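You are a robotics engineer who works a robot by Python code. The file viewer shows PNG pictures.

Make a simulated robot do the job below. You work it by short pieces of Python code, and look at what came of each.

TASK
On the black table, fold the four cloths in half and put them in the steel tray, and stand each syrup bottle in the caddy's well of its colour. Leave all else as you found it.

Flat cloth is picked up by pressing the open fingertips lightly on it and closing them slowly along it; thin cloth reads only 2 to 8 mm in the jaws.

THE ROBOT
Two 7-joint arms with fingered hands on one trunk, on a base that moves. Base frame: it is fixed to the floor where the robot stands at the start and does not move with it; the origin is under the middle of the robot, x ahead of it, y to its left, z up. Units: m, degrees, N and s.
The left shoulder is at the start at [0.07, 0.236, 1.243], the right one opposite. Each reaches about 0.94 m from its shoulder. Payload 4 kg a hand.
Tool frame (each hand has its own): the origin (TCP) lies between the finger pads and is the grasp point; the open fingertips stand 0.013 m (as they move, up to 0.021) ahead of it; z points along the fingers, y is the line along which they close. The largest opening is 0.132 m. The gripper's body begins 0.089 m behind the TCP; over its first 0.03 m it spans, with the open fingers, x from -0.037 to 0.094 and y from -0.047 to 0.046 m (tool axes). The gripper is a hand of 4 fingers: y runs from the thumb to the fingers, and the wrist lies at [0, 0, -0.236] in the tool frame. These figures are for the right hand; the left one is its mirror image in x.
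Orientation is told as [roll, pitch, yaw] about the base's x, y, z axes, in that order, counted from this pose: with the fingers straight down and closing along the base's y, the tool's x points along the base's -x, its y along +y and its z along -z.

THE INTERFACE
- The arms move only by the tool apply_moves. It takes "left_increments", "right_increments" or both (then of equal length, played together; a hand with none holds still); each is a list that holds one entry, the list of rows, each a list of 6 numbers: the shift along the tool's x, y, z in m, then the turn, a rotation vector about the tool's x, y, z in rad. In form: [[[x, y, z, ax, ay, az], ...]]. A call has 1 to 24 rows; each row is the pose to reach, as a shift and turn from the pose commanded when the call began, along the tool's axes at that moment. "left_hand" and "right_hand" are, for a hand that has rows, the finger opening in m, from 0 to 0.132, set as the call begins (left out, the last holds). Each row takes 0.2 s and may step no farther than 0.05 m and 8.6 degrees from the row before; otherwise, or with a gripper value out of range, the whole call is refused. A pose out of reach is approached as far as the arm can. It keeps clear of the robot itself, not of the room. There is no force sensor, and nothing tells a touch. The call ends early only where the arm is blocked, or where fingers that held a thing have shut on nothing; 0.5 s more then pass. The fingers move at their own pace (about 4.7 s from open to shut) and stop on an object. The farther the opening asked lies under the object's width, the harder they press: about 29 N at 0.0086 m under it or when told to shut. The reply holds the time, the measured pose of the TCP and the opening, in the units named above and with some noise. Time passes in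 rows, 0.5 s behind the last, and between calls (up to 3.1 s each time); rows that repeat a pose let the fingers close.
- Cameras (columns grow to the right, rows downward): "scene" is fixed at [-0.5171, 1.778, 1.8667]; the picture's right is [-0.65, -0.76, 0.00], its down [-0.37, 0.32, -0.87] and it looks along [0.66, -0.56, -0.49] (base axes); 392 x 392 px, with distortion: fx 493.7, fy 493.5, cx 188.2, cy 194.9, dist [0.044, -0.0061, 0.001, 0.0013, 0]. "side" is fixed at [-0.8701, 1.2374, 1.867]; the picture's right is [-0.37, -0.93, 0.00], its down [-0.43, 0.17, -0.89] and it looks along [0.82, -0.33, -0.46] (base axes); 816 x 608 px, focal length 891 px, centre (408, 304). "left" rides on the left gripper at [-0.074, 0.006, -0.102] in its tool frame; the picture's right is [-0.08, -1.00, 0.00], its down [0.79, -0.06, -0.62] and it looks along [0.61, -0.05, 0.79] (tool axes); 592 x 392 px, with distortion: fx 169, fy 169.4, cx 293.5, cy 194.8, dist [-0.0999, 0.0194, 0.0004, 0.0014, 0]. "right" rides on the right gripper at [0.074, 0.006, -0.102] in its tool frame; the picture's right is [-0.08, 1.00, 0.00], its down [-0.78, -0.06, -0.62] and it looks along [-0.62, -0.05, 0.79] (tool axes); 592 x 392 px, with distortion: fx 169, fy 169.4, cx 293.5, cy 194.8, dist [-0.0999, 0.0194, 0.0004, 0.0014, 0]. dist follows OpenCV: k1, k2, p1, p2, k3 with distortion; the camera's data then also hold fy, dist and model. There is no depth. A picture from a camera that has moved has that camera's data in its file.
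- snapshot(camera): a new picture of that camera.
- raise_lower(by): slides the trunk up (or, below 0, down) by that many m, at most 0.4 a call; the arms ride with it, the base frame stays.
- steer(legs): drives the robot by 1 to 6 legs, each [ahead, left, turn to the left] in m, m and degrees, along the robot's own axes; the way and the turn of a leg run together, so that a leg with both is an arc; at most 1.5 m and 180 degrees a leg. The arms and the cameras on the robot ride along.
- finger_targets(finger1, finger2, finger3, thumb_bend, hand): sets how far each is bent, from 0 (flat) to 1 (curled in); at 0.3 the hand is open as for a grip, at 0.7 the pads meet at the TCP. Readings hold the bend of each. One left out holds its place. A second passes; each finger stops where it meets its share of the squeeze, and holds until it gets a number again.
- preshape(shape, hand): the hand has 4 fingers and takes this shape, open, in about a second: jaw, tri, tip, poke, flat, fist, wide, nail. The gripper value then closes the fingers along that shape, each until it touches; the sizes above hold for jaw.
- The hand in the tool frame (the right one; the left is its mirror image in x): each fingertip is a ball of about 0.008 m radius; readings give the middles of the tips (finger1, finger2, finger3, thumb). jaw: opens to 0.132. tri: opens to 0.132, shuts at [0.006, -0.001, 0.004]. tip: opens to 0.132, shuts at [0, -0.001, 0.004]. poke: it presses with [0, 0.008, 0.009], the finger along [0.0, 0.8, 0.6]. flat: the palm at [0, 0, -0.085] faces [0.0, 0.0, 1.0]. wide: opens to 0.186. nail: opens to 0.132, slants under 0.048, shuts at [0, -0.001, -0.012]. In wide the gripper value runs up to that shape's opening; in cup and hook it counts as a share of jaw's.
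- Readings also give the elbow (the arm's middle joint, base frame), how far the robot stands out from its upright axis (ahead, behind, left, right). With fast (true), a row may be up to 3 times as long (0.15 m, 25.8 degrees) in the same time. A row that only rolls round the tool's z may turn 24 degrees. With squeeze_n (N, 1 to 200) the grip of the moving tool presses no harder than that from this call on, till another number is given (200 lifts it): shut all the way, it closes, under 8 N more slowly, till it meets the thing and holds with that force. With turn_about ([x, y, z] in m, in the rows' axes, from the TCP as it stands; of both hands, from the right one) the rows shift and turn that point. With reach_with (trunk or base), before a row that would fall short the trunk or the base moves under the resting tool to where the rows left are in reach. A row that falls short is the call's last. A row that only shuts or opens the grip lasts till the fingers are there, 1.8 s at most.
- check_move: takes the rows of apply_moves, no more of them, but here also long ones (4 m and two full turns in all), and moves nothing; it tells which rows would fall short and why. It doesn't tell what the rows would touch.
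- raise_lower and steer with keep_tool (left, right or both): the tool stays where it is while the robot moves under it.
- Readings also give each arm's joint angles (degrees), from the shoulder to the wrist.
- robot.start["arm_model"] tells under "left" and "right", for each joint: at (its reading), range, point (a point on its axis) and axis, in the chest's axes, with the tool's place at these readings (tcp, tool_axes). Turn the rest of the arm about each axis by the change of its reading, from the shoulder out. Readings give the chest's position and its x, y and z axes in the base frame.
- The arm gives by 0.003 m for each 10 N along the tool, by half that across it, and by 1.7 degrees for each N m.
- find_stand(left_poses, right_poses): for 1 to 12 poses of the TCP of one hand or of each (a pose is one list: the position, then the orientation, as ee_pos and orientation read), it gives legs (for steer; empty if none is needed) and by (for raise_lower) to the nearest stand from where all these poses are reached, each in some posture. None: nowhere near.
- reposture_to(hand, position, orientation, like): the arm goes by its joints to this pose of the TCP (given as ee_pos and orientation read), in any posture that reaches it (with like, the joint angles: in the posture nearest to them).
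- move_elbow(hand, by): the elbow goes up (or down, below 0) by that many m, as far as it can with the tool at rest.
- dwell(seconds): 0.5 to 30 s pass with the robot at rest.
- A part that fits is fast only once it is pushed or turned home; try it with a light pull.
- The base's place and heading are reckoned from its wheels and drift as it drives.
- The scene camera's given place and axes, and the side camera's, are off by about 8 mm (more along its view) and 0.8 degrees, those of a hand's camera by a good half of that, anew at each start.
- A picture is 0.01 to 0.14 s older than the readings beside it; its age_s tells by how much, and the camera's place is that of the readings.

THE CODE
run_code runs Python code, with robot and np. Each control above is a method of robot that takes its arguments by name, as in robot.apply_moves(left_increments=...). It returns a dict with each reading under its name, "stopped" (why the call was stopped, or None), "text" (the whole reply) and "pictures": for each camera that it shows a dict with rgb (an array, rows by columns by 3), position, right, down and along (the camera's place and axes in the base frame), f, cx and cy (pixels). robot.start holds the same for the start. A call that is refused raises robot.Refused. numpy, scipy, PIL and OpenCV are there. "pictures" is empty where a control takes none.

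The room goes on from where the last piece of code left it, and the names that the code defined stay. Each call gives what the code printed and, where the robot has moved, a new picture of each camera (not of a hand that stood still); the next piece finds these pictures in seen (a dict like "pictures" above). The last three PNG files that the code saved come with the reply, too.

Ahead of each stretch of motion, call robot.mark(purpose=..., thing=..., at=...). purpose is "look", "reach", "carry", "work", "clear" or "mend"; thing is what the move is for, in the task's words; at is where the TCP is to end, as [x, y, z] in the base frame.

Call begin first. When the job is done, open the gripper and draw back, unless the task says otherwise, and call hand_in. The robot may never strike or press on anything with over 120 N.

Request:
begin()

```text
The code runs in /workdir/runs/start0.
clock: 0.0
left_ee_pos: [0.261, 0.6072, 1.0127]
left_orientation: [-0.5, 0.0, 0.2]
left_grip_width: 0.1319
left_shape: jaw
left_bend: [0.3, 0.3, 0.3, 0.3]
left_fingertips: [[-0.0226, 0.0749, 0.0049], [-0.0003, 0.0744, 0.005], [0.023, 0.0734, 0.0051], [0.001, -0.0759, 0.0033]]
left_joint angles: [5.9, 142.9, -51.6, 117.4, -31.6, 31.5, -163.8]
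left_elbow: [0.0629, 0.465, 1.505]
right_ee_pos: [0.4134, -0.0318, 0.9324]
right_orientation: [0.0, 0.1, -0.4]
right_grip_width: 0.1319
right_shape: jaw
right_bend: [0.3, 0.3, 0.3, 0.3]
right_fingertips: [[0.0229, 0.0739, 0.0049], [0.0004, 0.0745, 0.0051], [-0.0232, 0.074, 0.0045], [0.0002, -0.0755, 0.0044]]
right_joint angles: [106.9, 16.3, -108.0, 117.1, -71.0, 8.5, 100.1]
right_elbow: [0.4002, -0.304, 1.333]
trunk travel left (down, up): [-0.722, 0.218]
robot x, y, heading: [0.0012, -0.0018, 0.2]
stands out: [0.47, 0.29, 0.69, 0.37]
chest position: [0.0031, 0.0022, 1.2422]
chest axes: [[1.0, 0.0, -0.0025], [0.0, 1.0, -0.0017], [0.0025, 0.0017, 1.0]]
at 0 s; pictures: scene, right, left, side
```

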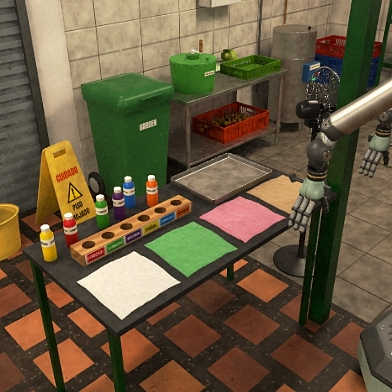

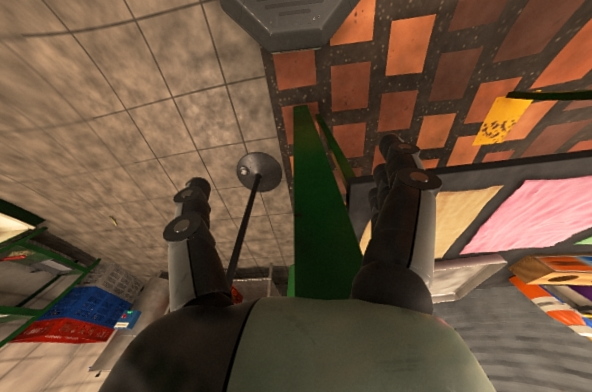

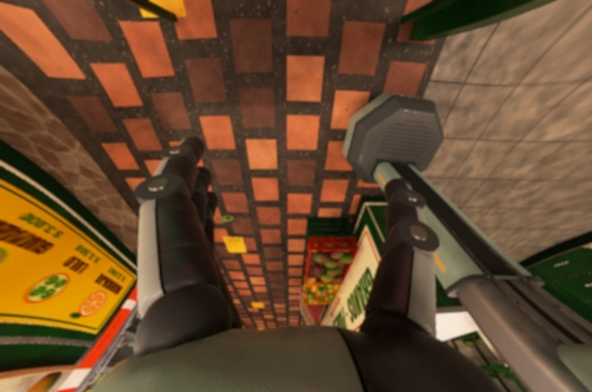

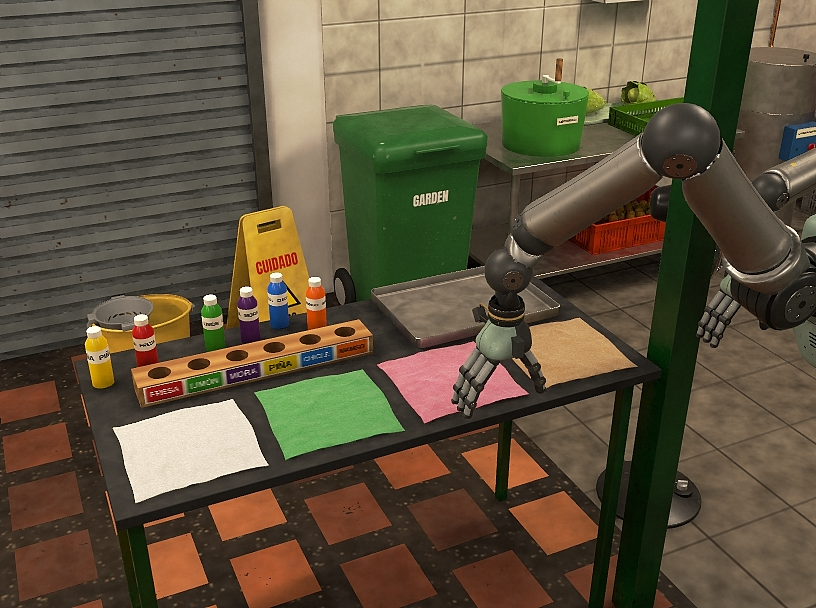

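```python
import numpy as np, cv2, json
from PIL import Image
S=robot.start
print(S.keys())
for k,v in S['pictures'].items():
    print(k,{a:(b if a!='rgb' else b.shape) for a,b in v.items()})
print(json.dumps(S['arm_model'],default=lambda o:np.array(o).tolist()))
def save(name,img,box=None,sc=3):
    im=Image.fromarray(img)
    if box: im=im.crop(box)
    im=im.resize((int(im.width*sc),int(im.height*sc)),Image.LANCZOS)
    im.save(name)
save('a.png',S['pictures']['side']['rgb'],(60,250,400,530),4)
save('b.png',S['pictures']['side']['rgb'],(340,240,700,460),4)
save('c.png',S['pictures']['scene']['rgb'],(10,130,340,350),4)
```

```text
dict_keys(['stopped', 'text', 'clock', 'left_ee_pos', 'left_orientation', 'left_grip_width', 'left_shape', 'left_bend', 'left_fingertips', 'left_joint angles', 'left_elbow', 'right_ee_pos', 'right_orientation', 'right_grip_width', 'right_shape', 'right_bend', 'right_fingertips', 'right_joint angles', 'right_elbow', 'trunk travel left (down, up)', 'robot x, y, heading', 'stands out', 'chest position', 'chest axes', 'pictures', 'arm_model'])
scene {'position': array([-0.5171,  1.778 ,  1.8667]), 'right': array([-0.6484, -0.7613,  0.    ]), 'down': array([-0.3748,  0.3192, -0.8704]), 'along': array([ 0.6626, -0.5644, -0.4923]), 'f': 493.7, 'cx': 188.2, 'cy': 194.9, 'fy': 493.5, 'dist': array([ 0.044 , -0.0061,  0.001 ,  0.0013,  0.    ]), 'model': 'radial', 'age_s': 0.054, 'rgb': (392, 392, 3)}
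right {'position': array([ 0.3404, -0.0258,  1.0337]), 'right': array([ 0.0864,  0.9963, -0.001 ]), 'down': array([ 0.7851, -0.0675,  0.6157]), 'along': array([ 0.6133, -0.054 , -0.7879]), 'f': 169.0, 'cx': 293.5, 'cy': 194.8, 'fy': 169.4, 'dist': array([-0.0999,  0.0194,  0.0004,  0.0014,  0.    ]), 'model': 'radial', 'age_s': 0.05, 'rgb': (392, 592, 3)}
left {'position': array([0.3342, 0.6145, 1.1142]), 'right': array([ 0.0798, -0.9968,  0.0097]), 'down': array([-0.785 , -0.0568,  0.617 ]), 'along': array([-0.6145, -0.0569, -0.787 ]), 'f': 169.0, 'cx': 293.5, 'cy': 194.8, 'fy': 169.4, 'dist': array([-0.0999,  0.0194,  0.0004,  0.0014,  0.    ]), 'model': 'radial', 'age_s': 0.053, 'rgb': (392, 592, 3)}
side {'position': array([-0.8701,  1.2374,  1.867 ]), 'right': array([-0.3725, -0.928 ,  0.    ]), 'down': array([-0.4275,  0.1716, -0.8876]), 'along': array([ 0.8237, -0.3306, -0.4607]), 'f': 891.4, 'cx': 408.0, 'cy': 304.0, 'age_s': 0.081, 'rgb': (608, 816, 3)}
{"left": {"at": [5.89, 142.89, -51.6, 117.38, -31.62, 31.53, -163.76], "range": [[-66.0, 170.0], [-23.0, 147.0], [-147.0, 147.0], [2.0, 144.0], [-84.0, 84.0], [-115.0, 115.0], [-172.0, 172.0]], "point": [[0.0669, 0.1602, 0.0007], [0.0669, 0.2334, 0.0008], [0.0582, 0.2961, 0.0836], [0.0588, 0.4622, 0.264], [0.2429, 0.5661, 0.0775], [0.2546, 0.6051, 0.0104], [0.255, 0.6048, -0.0446]], "axis": [[0.0, -1.0, -0.0017], [0.9945, -0.0002, 0.105], [0.0838, -0.602, -0.7941], [-0.7399, 0.4962, -0.4542], [-0.2325, -0.8223, -0.5194], [-0.961, 0.2764, -0.0073], [-0.0058, 0.006, 1.0]], "slides": [false, false, false, false, false, false, false], "tcp": [0.256, 0.6037, -0.2259], "tool_axes": [[-1.0, -0.0035, -0.0058], [-0.0035, 1.0, -0.006], [0.0058, -0.006, -1.0]]}, "right": {"at": [106.94, 16.31, -108.01, 117.14, -70.97, 8.5,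 100.14], "range": [[-66.0, 170.0], [-23.0, 147.0], [-147.0, 147.0], [2.0, 144.0], [-84.0, 84.0], [-115.0, 115.0], [-172.0, 172.0]], "point": [[0.0669, -0.1644, 0.0002], [0.0669, -0.2376, 0.0], [0.1625, -0.2669, 0.0294], [0.3964, -0.3067, 0.091], [0.3961, -0.0378, 0.0061], [0.4078, -0.0357, -0.0715], [0.408, -0.0355, -0.1265]], "axis": [[0.0, -1.0, -0.0017], [0.2937, 0.0016, -0.9559], [0.9174, -0.2813, 0.2814], [-0.1963, 0.2952, 0.9351], [0.9743, 0.1662, 0.1521], [-0.1685, 0.9857, 0.0021], [0.004, 0.0029, -1.0]], "slides": [false, false, false, false, false, false, false], "tcp": [0.4088, -0.035, -0.3078], "tool_axes": [[-1.0, 0.0077, -0.004], [0.0077, 1.0, 0.0029], [0.004, 0.0029, -1.0]]}}
at 0 s; pictures: a.png, b.png, c.png
```

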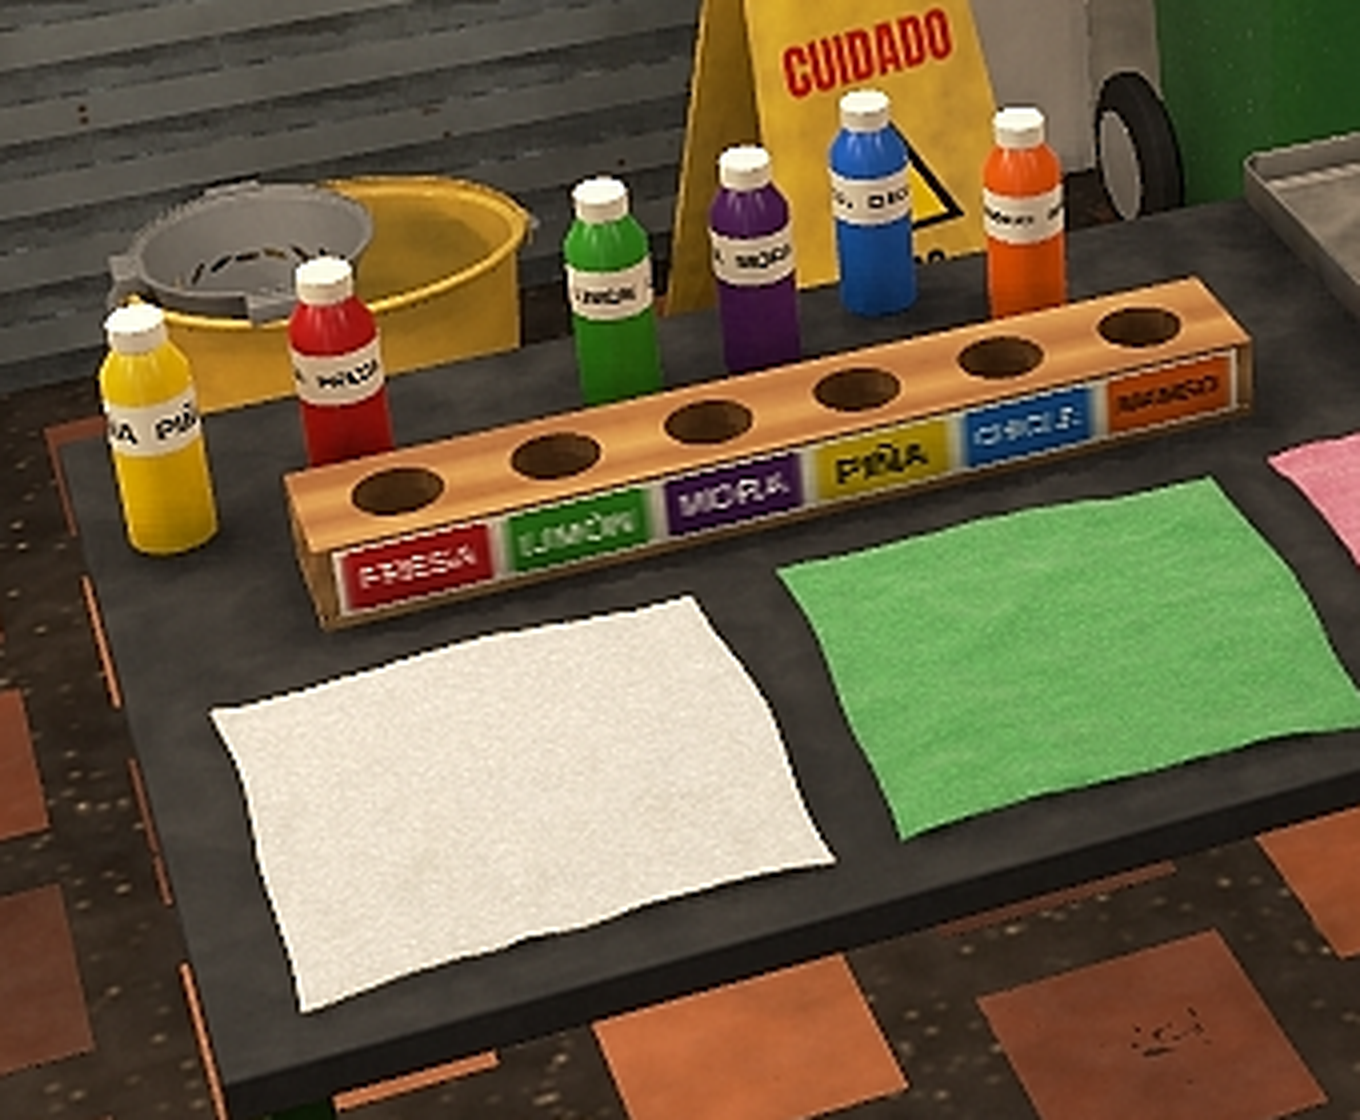

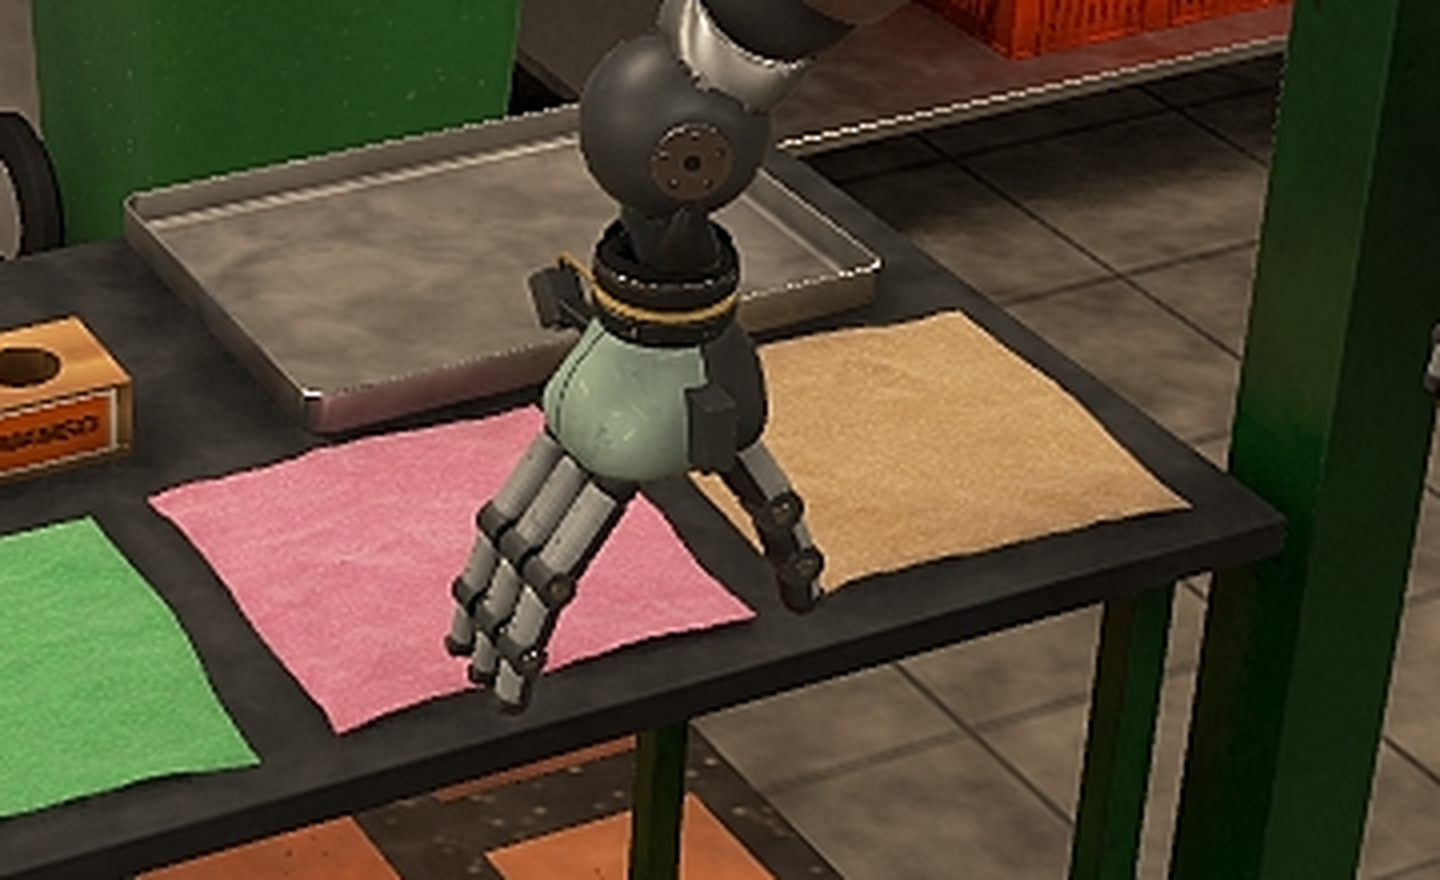

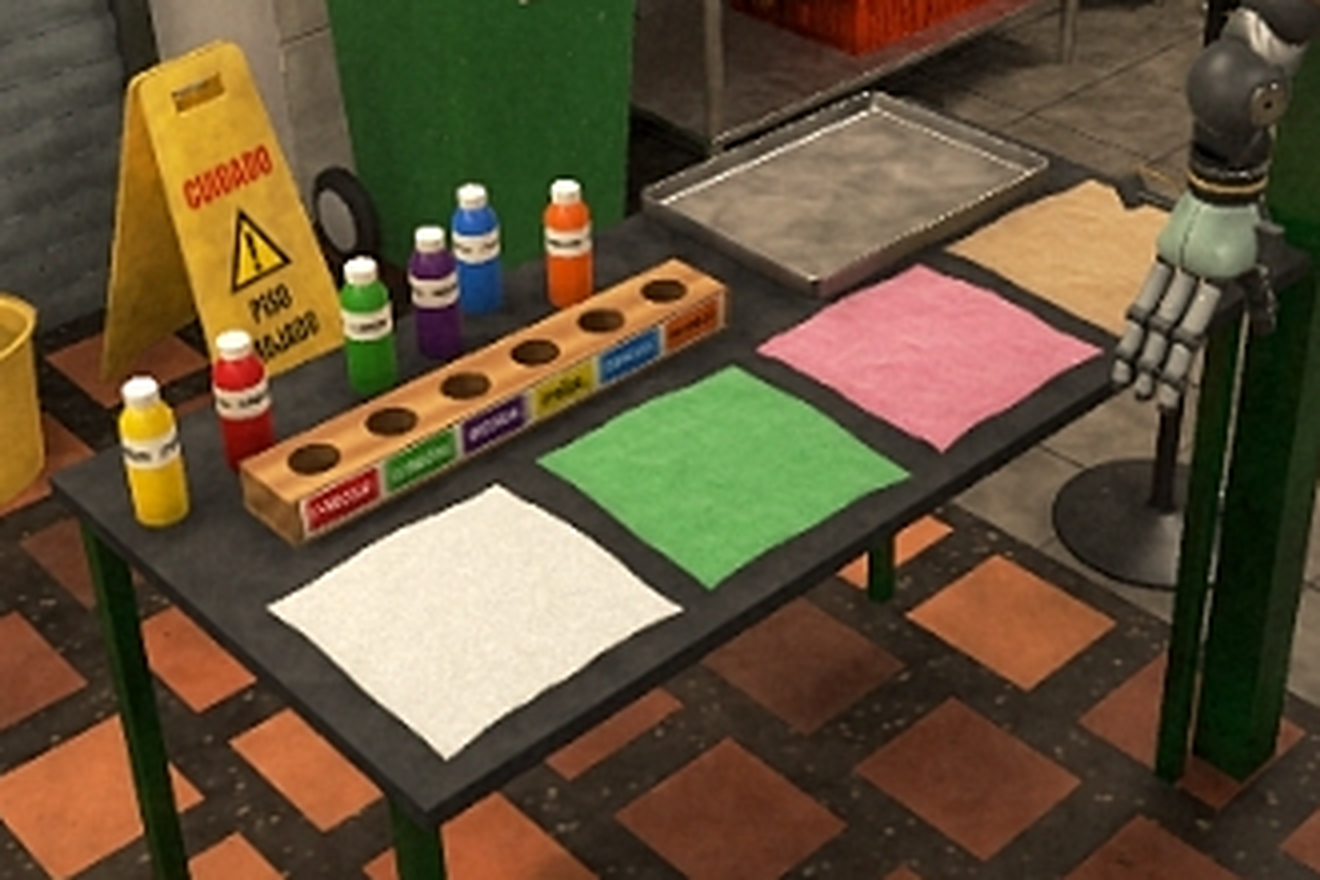

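```python
from scipy.spatial.transform import Rotation as Rot
from scipy.optimize import least_squares
np.set_printoptions(precision=4,suppress=True,linewidth=160)
def Kd(c):
    K=np.array([[c['f'],0,c['cx']],[0,c.get('fy',c['f']),c['cy']],[0,0,1.]])
    return K,np.array(c.get('dist',np.zeros(5)),float)
def Rc(c):
    M=np.array([c['right'],c['down'],c['along']],float)
    u,s,vt=np.linalg.svd(M); return u@vt
def ray(c,uv):
    K,d=Kd(c)
    p=cv2.undistortPointsIter(np.array([[uv]],float),K,d,None,None,(cv2.TERM_CRITERIA_COUNT|cv2.TERM_CRITERIA_EPS,100,1e-9))[0,0]
    v=Rc(c).T@np.array([p[0],p[1],1.]); return np.array(c['position'],float),v/np.linalg.norm(v)
def proj(c,P):
    K,d=Kd(c); P=np.atleast_2d(np.array(P,float))
    Q=(P-np.array(c['position']))@Rc(c).T
    return cv2.projectPoints(Q,np.zeros(3),np.zeros(3),K,d)[0][:,0]
def onz(c,uv,z):
    o,v=ray(c,uv); return o+v*(z-o[2])/v[2]
def tri(obs):
    A=np.zeros((3,3));b=np.zeros(3);rs=[]
    for c,uv in obs:
        o,v=ray(c,uv);M=np.eye(3)-np.outer(v,v);A+=M;b+=M@o;rs.append((o,M))
    P=np.linalg.solve(A,b)
    return P,max(np.linalg.norm(M@(P-o)) for o,M in rs)
side0=S['pictures']['side'];scene0=S['pictures']['scene']
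A=lambda x,y:(60+x/4-.5,250+y/4-.5)
B=lambda x,y:(340+x/4-.5,240+y/4-.5)
C=lambda x,y:(10+x/4-.5,130+y/4-.5)
pts={
'w_fl':(A(209,710),C(267,608)),'w_fr':(A(694,596),C(497,483)),'w_nr':(A(836,861),C(685,608)),'w_nl':(A(303,1013),C(446,760)),
'g_fl':(A(777,571),C(537,461)),'g_fr':(A(1212,477),C(733,365)),'g_nr':(B(260,765),C(912,475)),'g_nl':(A(903,840),C(709,590)),
'p_fl':(B(147,498),C(756,350)),'p_nr':(B(757,616),C(1104,351)),'p_nl':(B(339,735),C(942,452)),
't_fr':(B(961,310),C(1094,180)),
'tab_nl':(A(226,1084),C(428,812)),'tab_nr':(B(1287,520),C(1312,258)),
'well1':(A(398,490),C(314,459)),'well2':(A(555,455),C(392,421)),'well3':(A(708,421),C(465,385)),'well4':(A(857,388),C(535,352)),'well5':(A(1000,357),C(601,320)),'well6':(A(1139,326),C(664,290)),
'cad_fl':(A(284,478),C(240,464)),'cad_nl':(A(309,552),C(295,502)),'cad_fr':(A(1197,277),C(677,258)),'cad_nr':(A(1252,338),C(728,286)),'cad_nl_b':(A(328,630),C(299,545)),
'yellow':(A(134,316),C(140,384)),'red':(A(323,267),C(233,338)),'green':(A(599,188),C(360,263)),'purple':(A(744,156),C(429,233)),'blue':(A(864,100),C(471,190)),'orange':(A(1019,117),C(565,186)),
'tray_fl':(B(127,200),C(643,192)),'tray_nl':(B(312,397),C(815,281)),'tray_nr':(B(882,264),C(1048,160)),
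}
P0={}
for k,(a,b) in pts.items():
    P,e=tri([(side0,a),(scene0,b)]);P0[k]=P;print(k,P,round(e,4))
```

```text
w_fl [0.6643 1.2426 0.8518] 0.0073
w_fr [0.6939 0.9997 0.8416] 0.0057
w_nr [0.4516 0.9849 0.8428] 0.0041
w_nl [0.4338 1.2261 0.8424] 0.0045
g_fl [0.694  0.9559 0.8457] 0.0062
g_fr [0.7077 0.712  0.8396] 0.0058
g_nr [0.4681 0.7082 0.8354] 0.0035
g_nl [0.462  0.9508 0.8374] 0.0045
p_fl [0.7119 0.6785 0.8415] 0.0061
p_nr [0.4897 0.4199 0.8389] 0.0038
p_nl [0.4743 0.6635 0.8372] 0.0038
t_fr [0.7311 0.1489 0.8443] 0.0051
tab_nl [0.4027 1.2622 0.8388] 0.0049
tab_nr [0.4748 0.0976 0.8322] 0.0037
well1 [0.7718 1.1328 0.8893] 0.0078
well2 [0.7769 1.0513 0.8895] 0.0074
well3 [0.7846 0.9688 0.8882] 0.007
well4 [0.7908 0.8859 0.8871] 0.0071
well5 [0.7963 0.8037 0.8867] 0.0066
well6 [0.8013 0.7214 0.8867] 0.0065
cad_fl [0.8034 1.1859 0.8911] 0.0074
cad_nl [0.7151 1.1828 0.8984] 0.0068
cad_fr [0.8385 0.6741 0.8898] 0.0065
cad_nr [0.7688 0.6658 0.8845] 0.0063
cad_nl_b [0.7251 1.1794 0.8458] 0.0061
yellow [0.8464 1.2436 0.9762] 0.0079
red [0.8668 1.1475 0.974 ] 0.009
green [0.9089 0.9947 0.973 ] 0.0078
purple [0.9204 0.9117 0.9712] 0.0085
blue [0.969  0.8305 0.9703] 0.0081
orange [0.9178 0.7527 0.9686] 0.0079
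tray_fl [1.0082 0.5831 0.8683] 0.0073
tray_nl [0.7497 0.5649 0.8609] 0.0064
tray_nr [0.7751 0.1791 0.8615] 0.0039
at 0 s; pictures: none, as the robot has not moved
```

```python
def topview(c,z,xr,yr,res=0.002,name=None,grid=0.1):
    # picture: up = +x, left = +y
    xs=np.arange(xr[1],xr[0],-res);ys=np.arange(yr[1],yr[0],-res)
    X,Y=np.meshgrid(xs,ys,indexing='ij')
    P=np.stack([X.ravel(),Y.ravel(),np.full(X.size,z)],1)
    Q=(P-np.array(c['position']))@Rc(c).T
    K,d=Kd(c)
    x=Q[:,0]/Q[:,2];y=Q[:,1]/Q[:,2];r2=x*x+y*y
    k=1+d[0]*r2+d[1]*r2*r2
    xd=x*k+2*d[2]*x*y+d[3]*(r2+2*x*x);yd=y*k+d[2]*(r2+2*y*y)+2*d[3]*x*y
    u=K[0,0]*xd+K[0,2];v=K[1,1]*yd+K[1,2]
    bad=(Q[:,2]<=0.01)|(r2>9)
    u[bad]=-10;v[bad]=-10
    im=cv2.remap(c['rgb'],u.reshape(X.shape).astype(np.float32),v.reshape(X.shape).astype(np.float32),cv2.INTER_CUBIC)
    im=np.ascontiguousarray(im)
    if grid:
        ov=im.copy()
        for gx in np.arange(np.ceil(xr[0]/grid)*grid,xr[1],grid):
            r=int(round((xr[1]-gx)/res));cv2.line(ov,(0,r),(im.shape[1],r),(0,255,255),1)
        for gy in np.arange(np.ceil(yr[0]/grid)*grid,yr[1],grid):
            r=int(round((yr[1]-gy)/res));cv2.line(ov,(r,0),(r,im.shape[0]),(0,255,255),1)
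        im=cv2.addWeighted(ov,0.3,im,0.7,0)
        for gx in np.arange(np.ceil(xr[0]/grid)*grid,xr[1],grid):
            r=int(round((xr[1]-gx)/res));cv2.putText(im,'%.2f'%gx,(2,r-2),0,0.4,(0,255,255),1)
        for gy in np.arange(np.ceil(yr[0]/grid)*grid,yr[1],grid):
            r=int(round((yr[1]-gy)/res));cv2.putText(im,'%.2f'%gy,(r+2,12),0,0.4,(0,255,255),1)
    if name: Image.fromarray(im).save(name)
    return im
topview(S['pictures']['left'],0,(-1.5,1.0),(-0.8,2.0),0.003,'a.png',0.25)
topview(S['pictures']['right'],0,(-0.5,1.5),(-1.0,1.5),0.003,'b.png',0.25)
topview(side0,0.84,(0.3,1.15),(-0.05,1.4),0.001,'c.png',0.1)
```

```text
at 0 s; pictures: a.png, b.png, c.png
```

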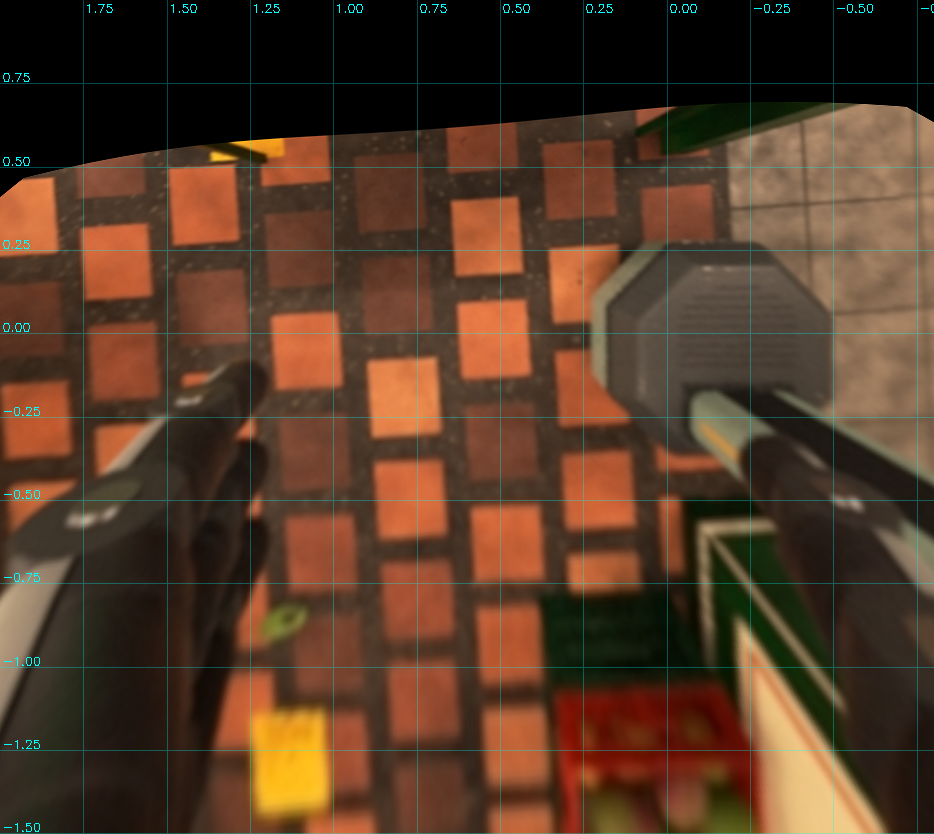

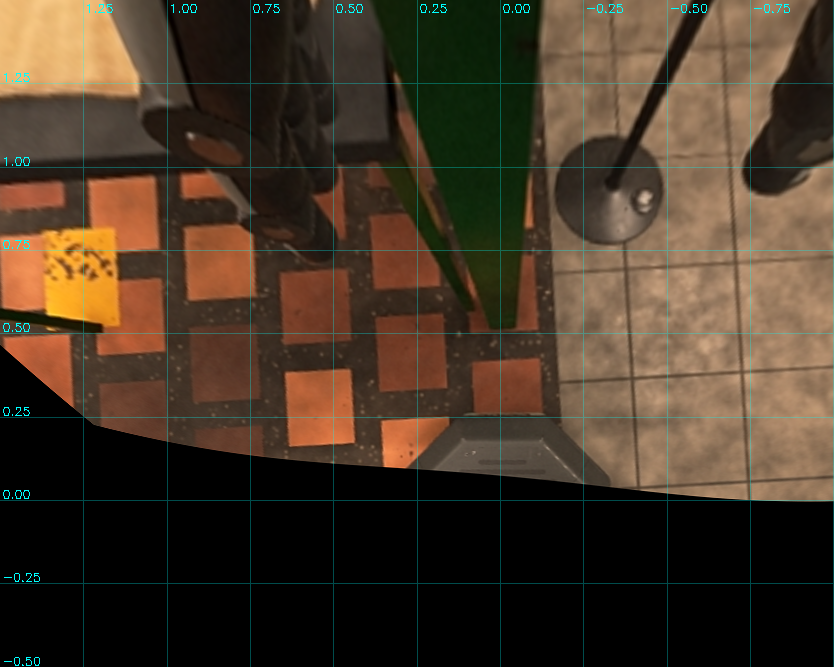

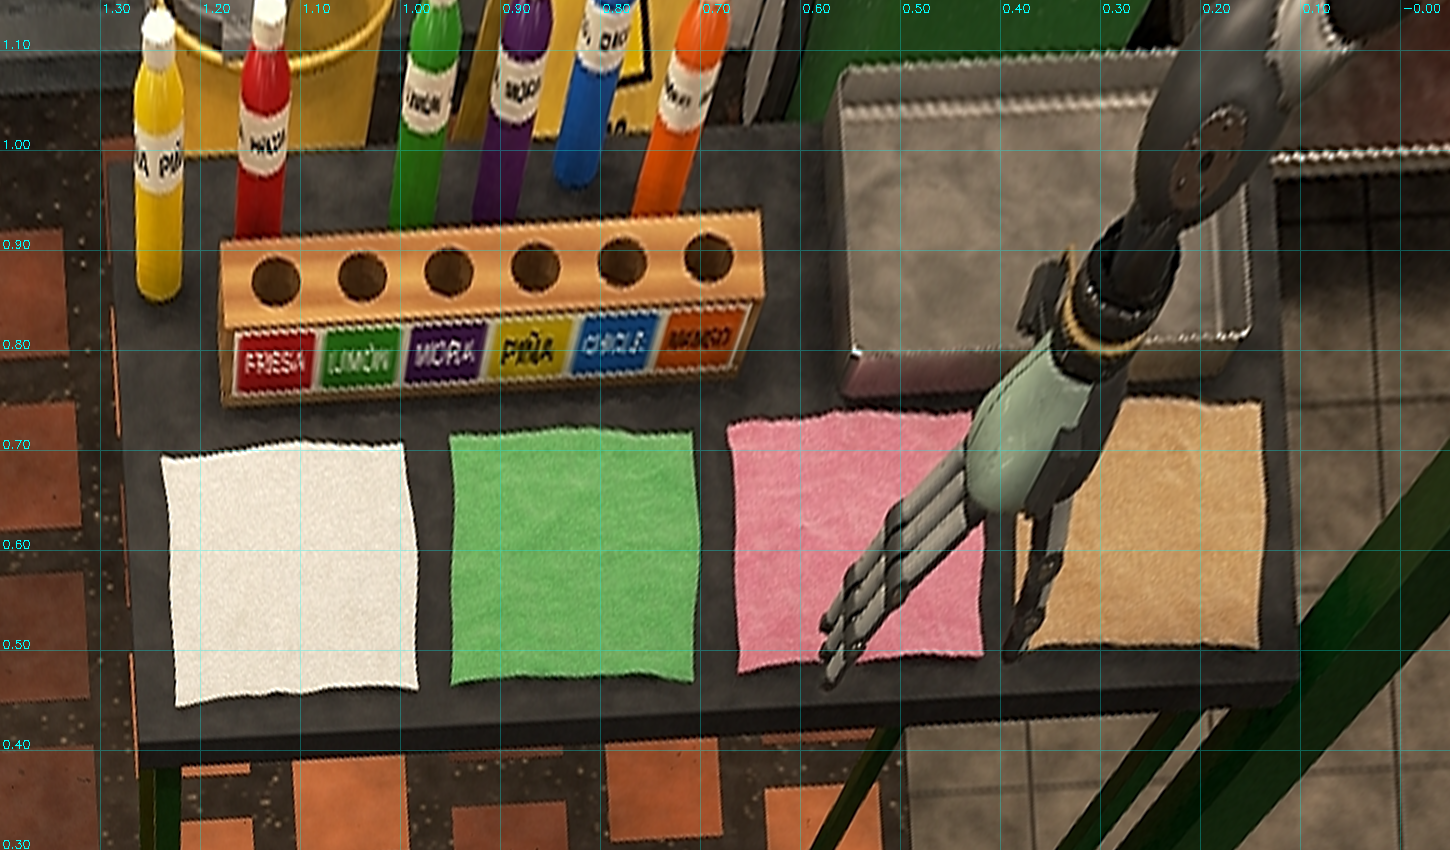

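```python
AM=S['arm_model']
R0=np.diag([-1.,1,-1])
def ori2R(o): return Rot.from_euler('xyz',o,degrees=True).as_matrix()@R0
def R2ori(R): return Rot.from_matrix(R@R0.T).as_euler('xyz',degrees=True)
def fk(h,q,chest_p=np.zeros(3),chest_R=np.eye(3)):
    m=AM[h];R=np.eye(3);t=np.zeros(3);P=[]
    for i in range(7):
        p=np.array(m['point'][i]);a=np.array(m['axis'][i],float);a/=np.linalg.norm(a)
        P.append(R@p+t)
        Ri=Rot.from_rotvec(a*np.radians(q[i]-m['at'][i])).as_matrix()
        t=R@(p-Ri@p)+t;R=R@Ri
    tcp=R@np.array(m['tcp'])+t;Rt=R@np.array(m['tool_axes']).T
    P=np.array(P+[tcp])@chest_R.T+chest_p
    return P,chest_R@Rt
for h in('left','right'):
    P,R=fk(h,S[h+'_joint angles'],np.array(S['chest position']),np.array(S['chest axes']).T)
    print(P,R2ori(R))
    print('zero',fk(h,[0]*7))
def ik(h,pos,R,cp,cR,q0,w=0.003,qref=None):
    lo,hi=np.array(AM[h]['range']).T
    qref=np.array(q0 if qref is None else qref,float)
    def f(q):
        P,Rt=fk(h,q,cp,cR)
        return np.r_[(P[-1]-pos)*10,Rot.from_matrix(Rt@R.T).as_rotvec()*3,w*np.radians(q-qref)*10]
    r=least_squares(f,np.clip(q0,lo+1,hi-1),bounds=(lo,hi))
    P,Rt=fk(h,r.x,cp,cR)
    return r.x,P,np.linalg.norm(P[-1]-pos),np.degrees(Rot.from_matrix(Rt@R.T).magnitude())
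print(robot.find_stand(left_poses=[[0.6,0.63,0.85,0,0,93.5],[0.97,0.47,0.97,0,0,93.5]],right_poses=[[0.61,0.45,0.85,0,0,93.5],[0.98,0.29,0.97,0,0,93.5]]))
print(robot.check_move(left_increments=[[[0,0,0,0,0,-1.57]]],right_increments=[[[0.05,0,0,0,0,-1.57]]]))
```

```text
[[0.07   0.1624 1.2425]
 [0.07   0.2356 1.2424]
 [0.0615 0.2984 1.3252]
 [0.0625 0.4648 1.5053]
 [0.2462 0.5683 1.3182]
 [0.2577 0.6072 1.251 ]
 [0.258  0.6068 1.196 ]
 [0.2586 0.6055 1.0147]] [-0.4219 -0.2133  0.1437]
zero (array([[ 0.0669,  0.1602,  0.0007],
       [ 0.0669,  0.2334,  0.0008],
       [ 0.0672,  0.2336, -0.1034],
       [ 0.0992,  0.234 , -0.3465],
       [ 0.0685,  0.2345, -0.6268],
       [ 0.0687,  0.2346, -0.7053],
       [ 0.0688,  0.2347, -0.7603],
       [ 0.0692,  0.2351, -0.9416]]), array([[-0.0002,  1.    ,  0.0023],
       [ 1.    ,  0.0003,  0.0017],
       [ 0.0016,  0.0023, -1.    ]]))
[[ 0.07   -0.1622  1.2425]
 [ 0.07   -0.2354  1.2424]
 [ 0.1657 -0.2646  1.2716]
 [ 0.3998 -0.3043  1.3325]
 [ 0.3994 -0.0355  1.2472]
 [ 0.4108 -0.0336  1.1696]
 [ 0.4109 -0.0335  1.1146]
 [ 0.4112 -0.0333  0.9333]] [ 0.0531 -0.0659 -0.4307]
zero (array([[ 0.0669, -0.1644,  0.0002],
       [ 0.0668, -0.2376,  0.0001],
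       [ 0.0672, -0.2374, -0.1041],
       [ 0.0991, -0.2369, -0.3472],
       [ 0.0683, -0.2365, -0.6275],
       [ 0.0685, -0.2363, -0.706 ],
       [ 0.0687, -0.2362, -0.761 ],
       [ 0.0691, -0.236 , -0.9423]]), array([[-0.0001,  1.    ,  0.0023],
       [ 1.    ,  0.0001,  0.0017],
       [ 0.0017,  0.0023, -1.    ]]))
{'stopped': None, 'text': 'legs: [[0.375, 0.375, 0.0]]\nby: 0.1', 'legs': [[0.375, 0.375, 0.0]], 'by': 0.1, 'pictures': {}}
{'stopped': None, 'text': 'every row is in reach\nleft fingertips at the last pose, as now bent (base frame): [[0.186, 0.629, 1.009], [0.186, 0.606, 1.009], [0.186, 0.583, 1.009], [0.336, 0.606, 1.01]]\nright fingertips at the last pose, as now bent (base frame): [[0.288, -0.055, 0.928], [0.288, -0.032, 0.928], [0.289, -0.009, 0.928], [0.437, -0.033, 0.929]]', 'every row is in reach': '', 'left fingertips at the last pose, as now bent (base frame)': [[0.186, 0.629, 1.009], [0.186, 0.606, 1.009], [0.186, 0.583, 1.009], [0.336, 0.606, 1.01]], 'right fingertips at the last pose, as now bent (base frame)': [[0.288, -0.055, 0.928], [0.288, -0.032, 0.928], [0.289, -0.009, 0.928], [0.437, -0.033, 0.929]], 'pictures': {}}
at 0 s; pictures: scene, side
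```

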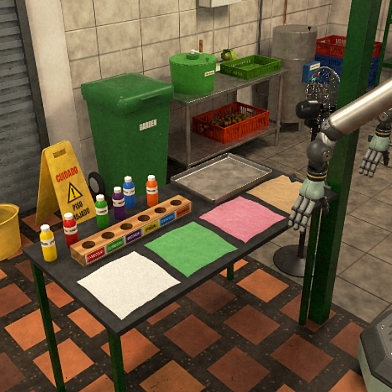

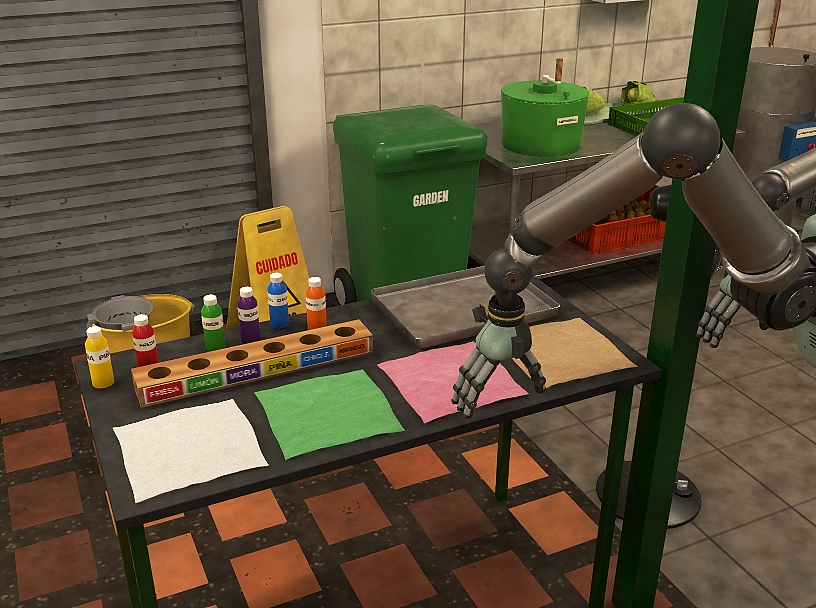

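```python
def Rz(d): return Rot.from_euler('z',d,degrees=True).as_matrix()
def Ry(d): return Rot.from_euler('y',d,degrees=True).as_matrix()
def Rx(d): return Rot.from_euler('x',d,degrees=True).as_matrix()
TH=3.5
def handR(tilt=0,yaw=90,th=None):
    th=TH if th is None else th
    return Rz(th)@Ry(-tilt)@Rz(yaw)@R0   # tilt>0: fingers point ahead
def postd(P):
    pts=np.concatenate([np.linspace(P[i],P[i+1],10) for i in range(1,7)])
    dx=np.maximum(np.maximum(0.51-pts[:,0],pts[:,0]-0.60),0);dy=np.maximum(np.maximum(-0.045-pts[:,1],pts[:,1]-0.045),0)
    return np.hypot(dx,dy).min()
rng=np.random.default_rng(0)
def sols(h,pos,R,base,zc,n=25):
    cp=np.array([base[0],base[1],zc]);cR=Rz(base[2]);lo,hi=np.array(AM[h]['range']).T;out=[]
    for i in range(n):
        q0=rng.uniform(lo*0.8,hi*0.8)
        q,P,e,a=ik(h,np.array(pos),R,cp,cR,q0,w=1e-4)
        if e<0.002 and a<1: out.append((q,P))
    out.sort(key=lambda s:s[1][3][2])
    return out
print(handR(30)[:,2])
for nm,pos,t in [('tan',(0.625,0.175,0.85),0),('pink',(0.61,0.455,0.85),0),('trayfar',(0.99,0.29,0.96),20),('traynear',(0.8,0.28,0.87),35)]:
    print(nm)
    for q,P in sols('right',pos,handR(t),(0.15,0.55,0),1.30,16):
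        print(np.round(q),P[3].round(2),round(postd(P),3))
```

```text
[ 0.4991  0.0305 -0.866 ]
tan
[ 56.  60. -68.  96. -84. -17. -62.] [0.39 0.03 1.2 ] 0.04
[ 56.  60. -68.  96. -84. -17. -62.] [0.39 0.03 1.2 ] 0.04
[ 68.  61. -85.  97. -77. -12. -59.] [0.4  0.02 1.23] 0.04
[ 88. -23. 112.  99.  67.  -6.  11.] [0.55 0.42 1.28] 0.132
[-66. 136.  23. 103. -38.   7. -42.] [0.47 0.08 1.38] 0.054
[-65. 137.  21. 103. -37.   7. -41.] [0.47 0.08 1.38] 0.056
[109.  -6. 147. 103.  33.   8.  -5.] [0.55 0.33 1.39] 0.131
[-63. 144.  12. 104. -27.  10. -36.] [0.48 0.11 1.4 ] 0.073
[-62. 147.   8. 104. -23.  10. -34.] [0.49 0.13 1.41] 0.084
pink
[   7.   -3.  -20.  107.   -0. -115. -164.] [0.29 0.34 0.96] 0.352
[ 72.  26. -91.  99. -84. -17. -21.] [0.53 0.19 1.2 ] 0.144
[ 72.  26. -91.  99. -84. -17. -21.] [0.53 0.19 1.2 ] 0.144
[ 72.  26. -91.  99. -84. -17. -21.] [0.53 0.19 1.2 ] 0.144
[ 72.  26. -91.  99. -84. -17. -21.] [0.53 0.19 1.2 ] 0.144
[  83.   24. -106.  101.  -72.  -10.  -17.] [0.54 0.2  1.25] 0.152
[ 110.    5. -147.  106.  -33.    7.    0.] [0.55 0.3  1.39] 0.254
trayfar
[ 68.   1.   3.  25.   1. -73. 172.] [0.55 0.3  1.2 ] 0.255
[ 70.  -1.   7.  21.  15. -70. 158.] [0.55 0.31 1.21] 0.268
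[  74.    6.   -7.   12.  -23.  -65. -163.] [0.56 0.28 1.24] 0.233
[ 75.  -2.  13.  12.  24. -64. 149.] [0.56 0.31 1.24] 0.27
[  75.    6.   -7.   11.  -24.  -64. -162.] [0.56 0.28 1.24] 0.234
[ 76.  -1.  13.  10.  24. -64. 149.] [0.56 0.31 1.25] 0.269
[ 77.  -1.  13.   8.  23. -62. 149.] [0.56 0.31 1.25] 0.267
traynear
[ 13.  -5.  12.  99.  -8. -76. 172.] [0.32 0.34 0.97] 0.231
[ 14. -10.  12.  98.  12. -76. 151.] [0.33 0.37 0.97] 0.236
[ 16. -14.  14.  98.  26. -75. 134.] [0.34 0.39 0.98] 0.236
[ 19. -18.  17.  97.  38. -73. 119.] [0.35 0.41 1.  ] 0.236
[ 23. -23.  22.  95.  47. -70. 104.] [0.37 0.44 1.01] 0.236
[ 23. -23.  22.  95.  47. -70. 104.] [0.37 0.44 1.01] 0.236
[ 56.  52. -74.  96. -45. -38. -72.] [0.42 0.06 1.17] 0.064
[  80.   51. -107.   97.  -36.  -31.  -59.] [0.46 0.06 1.25] 0.05
[  85.   49. -115.   97.  -34.  -29.  -55.] [0.46 0.07 1.27] 0.05
[  88.   48. -120.   97.  -32.  -28.  -53.] [0.47 0.07 1.28] 0.049
[103. -23. 145.  97.  30. -27.  17.] [0.54 0.43 1.35] 0.236
[103. -23. 145.  97.  30. -27.  17.] [0.54 0.43 1.35] 0.236
[103. -23. 145.  97.  30. -27.  17.] [0.54 0.43 1.35] 0.236
[104. -22. 147.  97.  28. -26.  16.] [0.54 0.42 1.36] 0.236
[104. -22. 147.  97.  28. -26.  16.] [0.54 0.42 1.36] 0.236
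at 0 s; pictures: none, as the robot has not moved
```

```python
def swivel_sol(h,pos,R,base,zc,sw,q0=None):
    # sw: 0 = elbow straight outward, +90 = up
    cp=np.array([base[0],base[1],zc]);cR=Rz(base[2]);lo,hi=np.array(AM[h]['range']).T
    sh=cp+cR@np.array(AM[h]['point'][1]);sg=1 if h=='left' else -1
    def f(q):
        P,Rt=fk(h,q,cp,cR)
        a=P[4]-sh;a/=np.linalg.norm(a);o=np.cross([0,0,1],a)*sg;o/=np.linalg.norm(o);u=np.cross(a,o)*sg
        e=P[3]-sh;ang=np.arctan2(e@u,e@o)
        return np.r_[(P[-1]-pos)*10,Rot.from_matrix(Rt@R.T).as_rotvec()*3,0.05*(ang-np.radians(sw))]
    if q0 is None: q0=[70,40,-90,80,-60,-10,-40] if h=='right' else [70,40,-90,80,-60,10,-130]
    r=least_squares(f,np.clip(q0,lo+1,hi-1),bounds=(lo,hi),x_scale=30)
    P,Rt=fk(h,r.x,cp,cR)
    return r.x,P,np.linalg.norm(P[-1]-pos)
keys={'tan':((0.62,0.265,0.85),0),'pink':((0.605,0.545,0.85),0),'green':((0.59,0.83,0.85),0),'far':((0.99,0.385,0.96),20),'mid':((0.89,0.38,0.87),35),'near':((0.79,0.375,0.87),35)}
lat=Rz(TH)@np.array([0,1,0.])
for base in [(0.2,0.62,0),(0.25,0.66,0),(0.25,0.62,-12),(0.22,0.68,-15)]:
    print(base)
    for k,(c,t) in keys.items():
        s=''
        for sw in(-15,15,45):
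            q,P,e=swivel_sol('right',np.array(c)-0.09*lat,handR(t),base,1.36,sw);s+=' R%d: d=%.3f e=%.3f |'%(sw,postd(P),e)
        s+=str(np.round(q))
        q,P,e=swivel_sol('left',np.array(c)+0.09*lat,handR(t),base,1.36,15)
        print('  ',k,s,' L',np.round(q),round(e,3))
```

```text
(0.2, 0.62, 0)
   tan  R-15: d=0.072 e=0.000 | R15: d=0.063 e=0.000 | R45: d=0.064 e=0.000 |[ 101.   61. -147.   99.  -43.   -1.  -59.]  L [ 54. -23. -79.  48. -76. -40. -26.] 0.029
   pink  R-15: d=0.149 e=0.000 | R15: d=0.162 e=0.000 | R45: d=0.234 e=0.000 |[  98.   20. -144.  111.  -39.   -8.  -11.]  L [  81.   10. -116.   99.  -63.  -13.    2.] 0.0
   green  R-15: d=0.381 e=0.000 | R15: d=0.388 e=0.000 | R45: d=0.406 e=0.000 |[  95.  -23. -137.   83.  -42.   10.   15.]  L [  71.   60. -105.  113.  -63.  -21.  -37.] 0.0
   far  R-15: d=0.299 e=0.000 | R15: d=0.299 e=0.000 | R45: d=0.257 e=0.000 |[  90.   17. -136.   34.  -39.   27.  -55.]  L [  65.  -23.  -32.   19.  -15.  -62. -125.] 0.042
   mid  R-15: d=0.119 e=0.000 | R15: d=0.101 e=0.000 | R45: d=0.139 e=0.000 |[  91.   38. -141.   79.  -14.  -14.  -50.]  L [ 63. -23. -90.  24. -39. -42. -60.] 0.0
   near  R-15: d=0.119 e=0.000 | R15: d=0.082 e=0.000 | R45: d=0.087 e=0.000 |[  95.   49. -146.   99.  -10.  -27.  -55.]  L [  75.  -21. -118.   55.  -59.  -34.   -9.] 0.0
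(0.25, 0.66, 0)
   tan  R-15: d=0.084 e=0.000 | R15: d=0.075 e=0.000 | R45: d=0.073 e=0.000 |[ 103.   72. -147.  102.  -46.   -5.  -68.]  L [ 49. -23. -79.  55. -75. -45. -22.] 0.042
   pink  R-15: d=0.145 e=0.000 | R15: d=0.156 e=0.000 | R45: d=0.231 e=0.000 |[  98.   28. -147.  120.  -39.  -16.  -14.]  L [  81.    2. -118.  102.  -63.  -15.   12.] 0.0
   green  R-15: d=0.392 e=0.000 | R15: d=0.402 e=0.000 | R45: d=0.421 e=0.000 |[  97.  -20. -137.   97.  -40.    1.   21.]  L [  70.   57. -109.  122.  -64.  -27.  -27.] 0.0
   far  R-15: d=0.207 e=0.000 | R15: d=0.205 e=0.000 | R45: d=0.226 e=0.000 |[  98.   30. -140.   58.  -35.   17.  -51.]  L [  61.  -23.  -39.   28.  -25.  -67. -110.] 0.035
   mid  R-15: d=0.127 e=0.000 | R15: d=0.099 e=0.000 | R45: d=0.134 e=0.000 |[  93.   48. -143.   88.  -11.  -17.  -56.]  L [ 60. -23. -86.  33. -40. -52. -58.] 0.0
   near  R-15: d=0.139 e=0.000 | R15: d=0.098 e=0.000 | R45: d=0.083 e=0.000 |[  95.   61. -147.  106.   -6.  -28.  -65.]  L [  66.  -23. -105.   53.  -64.  -48.  -14.] 0.0
(0.25, 0.62, -12)
   tan  R-15: d=0.068 e=0.000 | R15: d=0.058 e=0.000 | R45: d=0.059 e=0.000 |[ 100.   46. -147.  100.  -40.   -0.  -56.]  L [  76.  -23. -115.   60.  -67.   -2.   11.] 0.0
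   pink  R-15: d=0.147 e=0.000 | R15: d=0.162 e=0.000 | R45: d=0.234 e=0.000 |[  98.    7. -142.  110.  -39.   -8.  -10.]  L [  79.   22. -119.  116.  -64.  -22.   16.] 0.0
   green  R-15: d=0.377 e=0.000 | R15: d=0.379 e=0.000 | R45: d=0.379 e=0.000 |[  72.  -23. -111.   74.  -72.  -12.   -7.]  L [  8.  78. -46. 126. -64. -31. -40.] 0.0
   far  R-15: d=0.295 e=0.000 | R15: d=0.295 e=0.000 | R45: d=0.252 e=0.000 |[  90.    4. -136.   34.  -39.   26.  -54.]  L [ 76. -14. -60.  12. -58. -44. -71.] 0.0
   mid  R-15: d=0.113 e=0.000 | R15: d=0.096 e=0.000 | R45: d=0.135 e=0.000 |[  91.   25. -141.   79.  -14.  -15.  -49.]  L [  76.   -5. -114.   60.  -59.  -35.   -8.] 0.0
   near  R-15: d=0.113 e=0.000 | R15: d=0.075 e=0.000 | R45: d=0.083 e=0.000 |[  94.   36. -145.  100.  -10.  -28.  -53.]  L [  78.   -8. -117.   76.  -70.  -40.   14.] 0.0
(0.22, 0.68, -15)
   tan  R-15: d=0.097 e=0.000 | R15: d=0.103 e=0.000 | R45: d=0.119 e=0.000 |[  97.   42. -144.   85.  -41.    9.  -64.]  L [ 57. -23. -74.  38. -77. -40. -21.] 0.014
   pink  R-15: d=0.190 e=0.000 | R15: d=0.186 e=0.000 | R45: d=0.246 e=0.000 |[  98.   12. -142.  104.  -39.   -3.  -22.]  L [  80.   17. -117.  107.  -63.  -17.   17.] 0.0
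   green  R-15: d=0.415 e=0.000 | R15: d=0.426 e=0.000 | R45: d=0.436 e=0.000 |[  86.  -23. -126.   81.  -56.    1.   -3.]  L [ 47.  73. -86. 126. -64. -31. -27.] 0.0
   far  R-15: d=0.319 e=0.020 | R15: d=0.319 e=0.020 | R45: d=0.319 e=0.020 |[  82.   -2. -147.   13.  -31.   40.  -53.]  L [  68.  -19.  -22.   12.   -0.  -65. -134.] 0.008
   mid  R-15: d=0.182 e=0.000 | R15: d=0.172 e=0.000 | R45: d=0.196 e=0.000 |[  87.   22. -139.   64.  -13.   -3.  -55.]  L [  74.  -14. -114.   38.  -55.  -28.  -17.] 0.0
   near  R-15: d=0.157 e=0.000 | R15: d=0.138 e=0.000 | R45: d=0.143 e=0.000 |[  92.   35. -143.   88.  -10.  -16.  -58.]  L [  76.  -13. -116.   60.  -67.  -35.    6.] 0.0
at 0 s; pictures: none, as the robot has not moved
```

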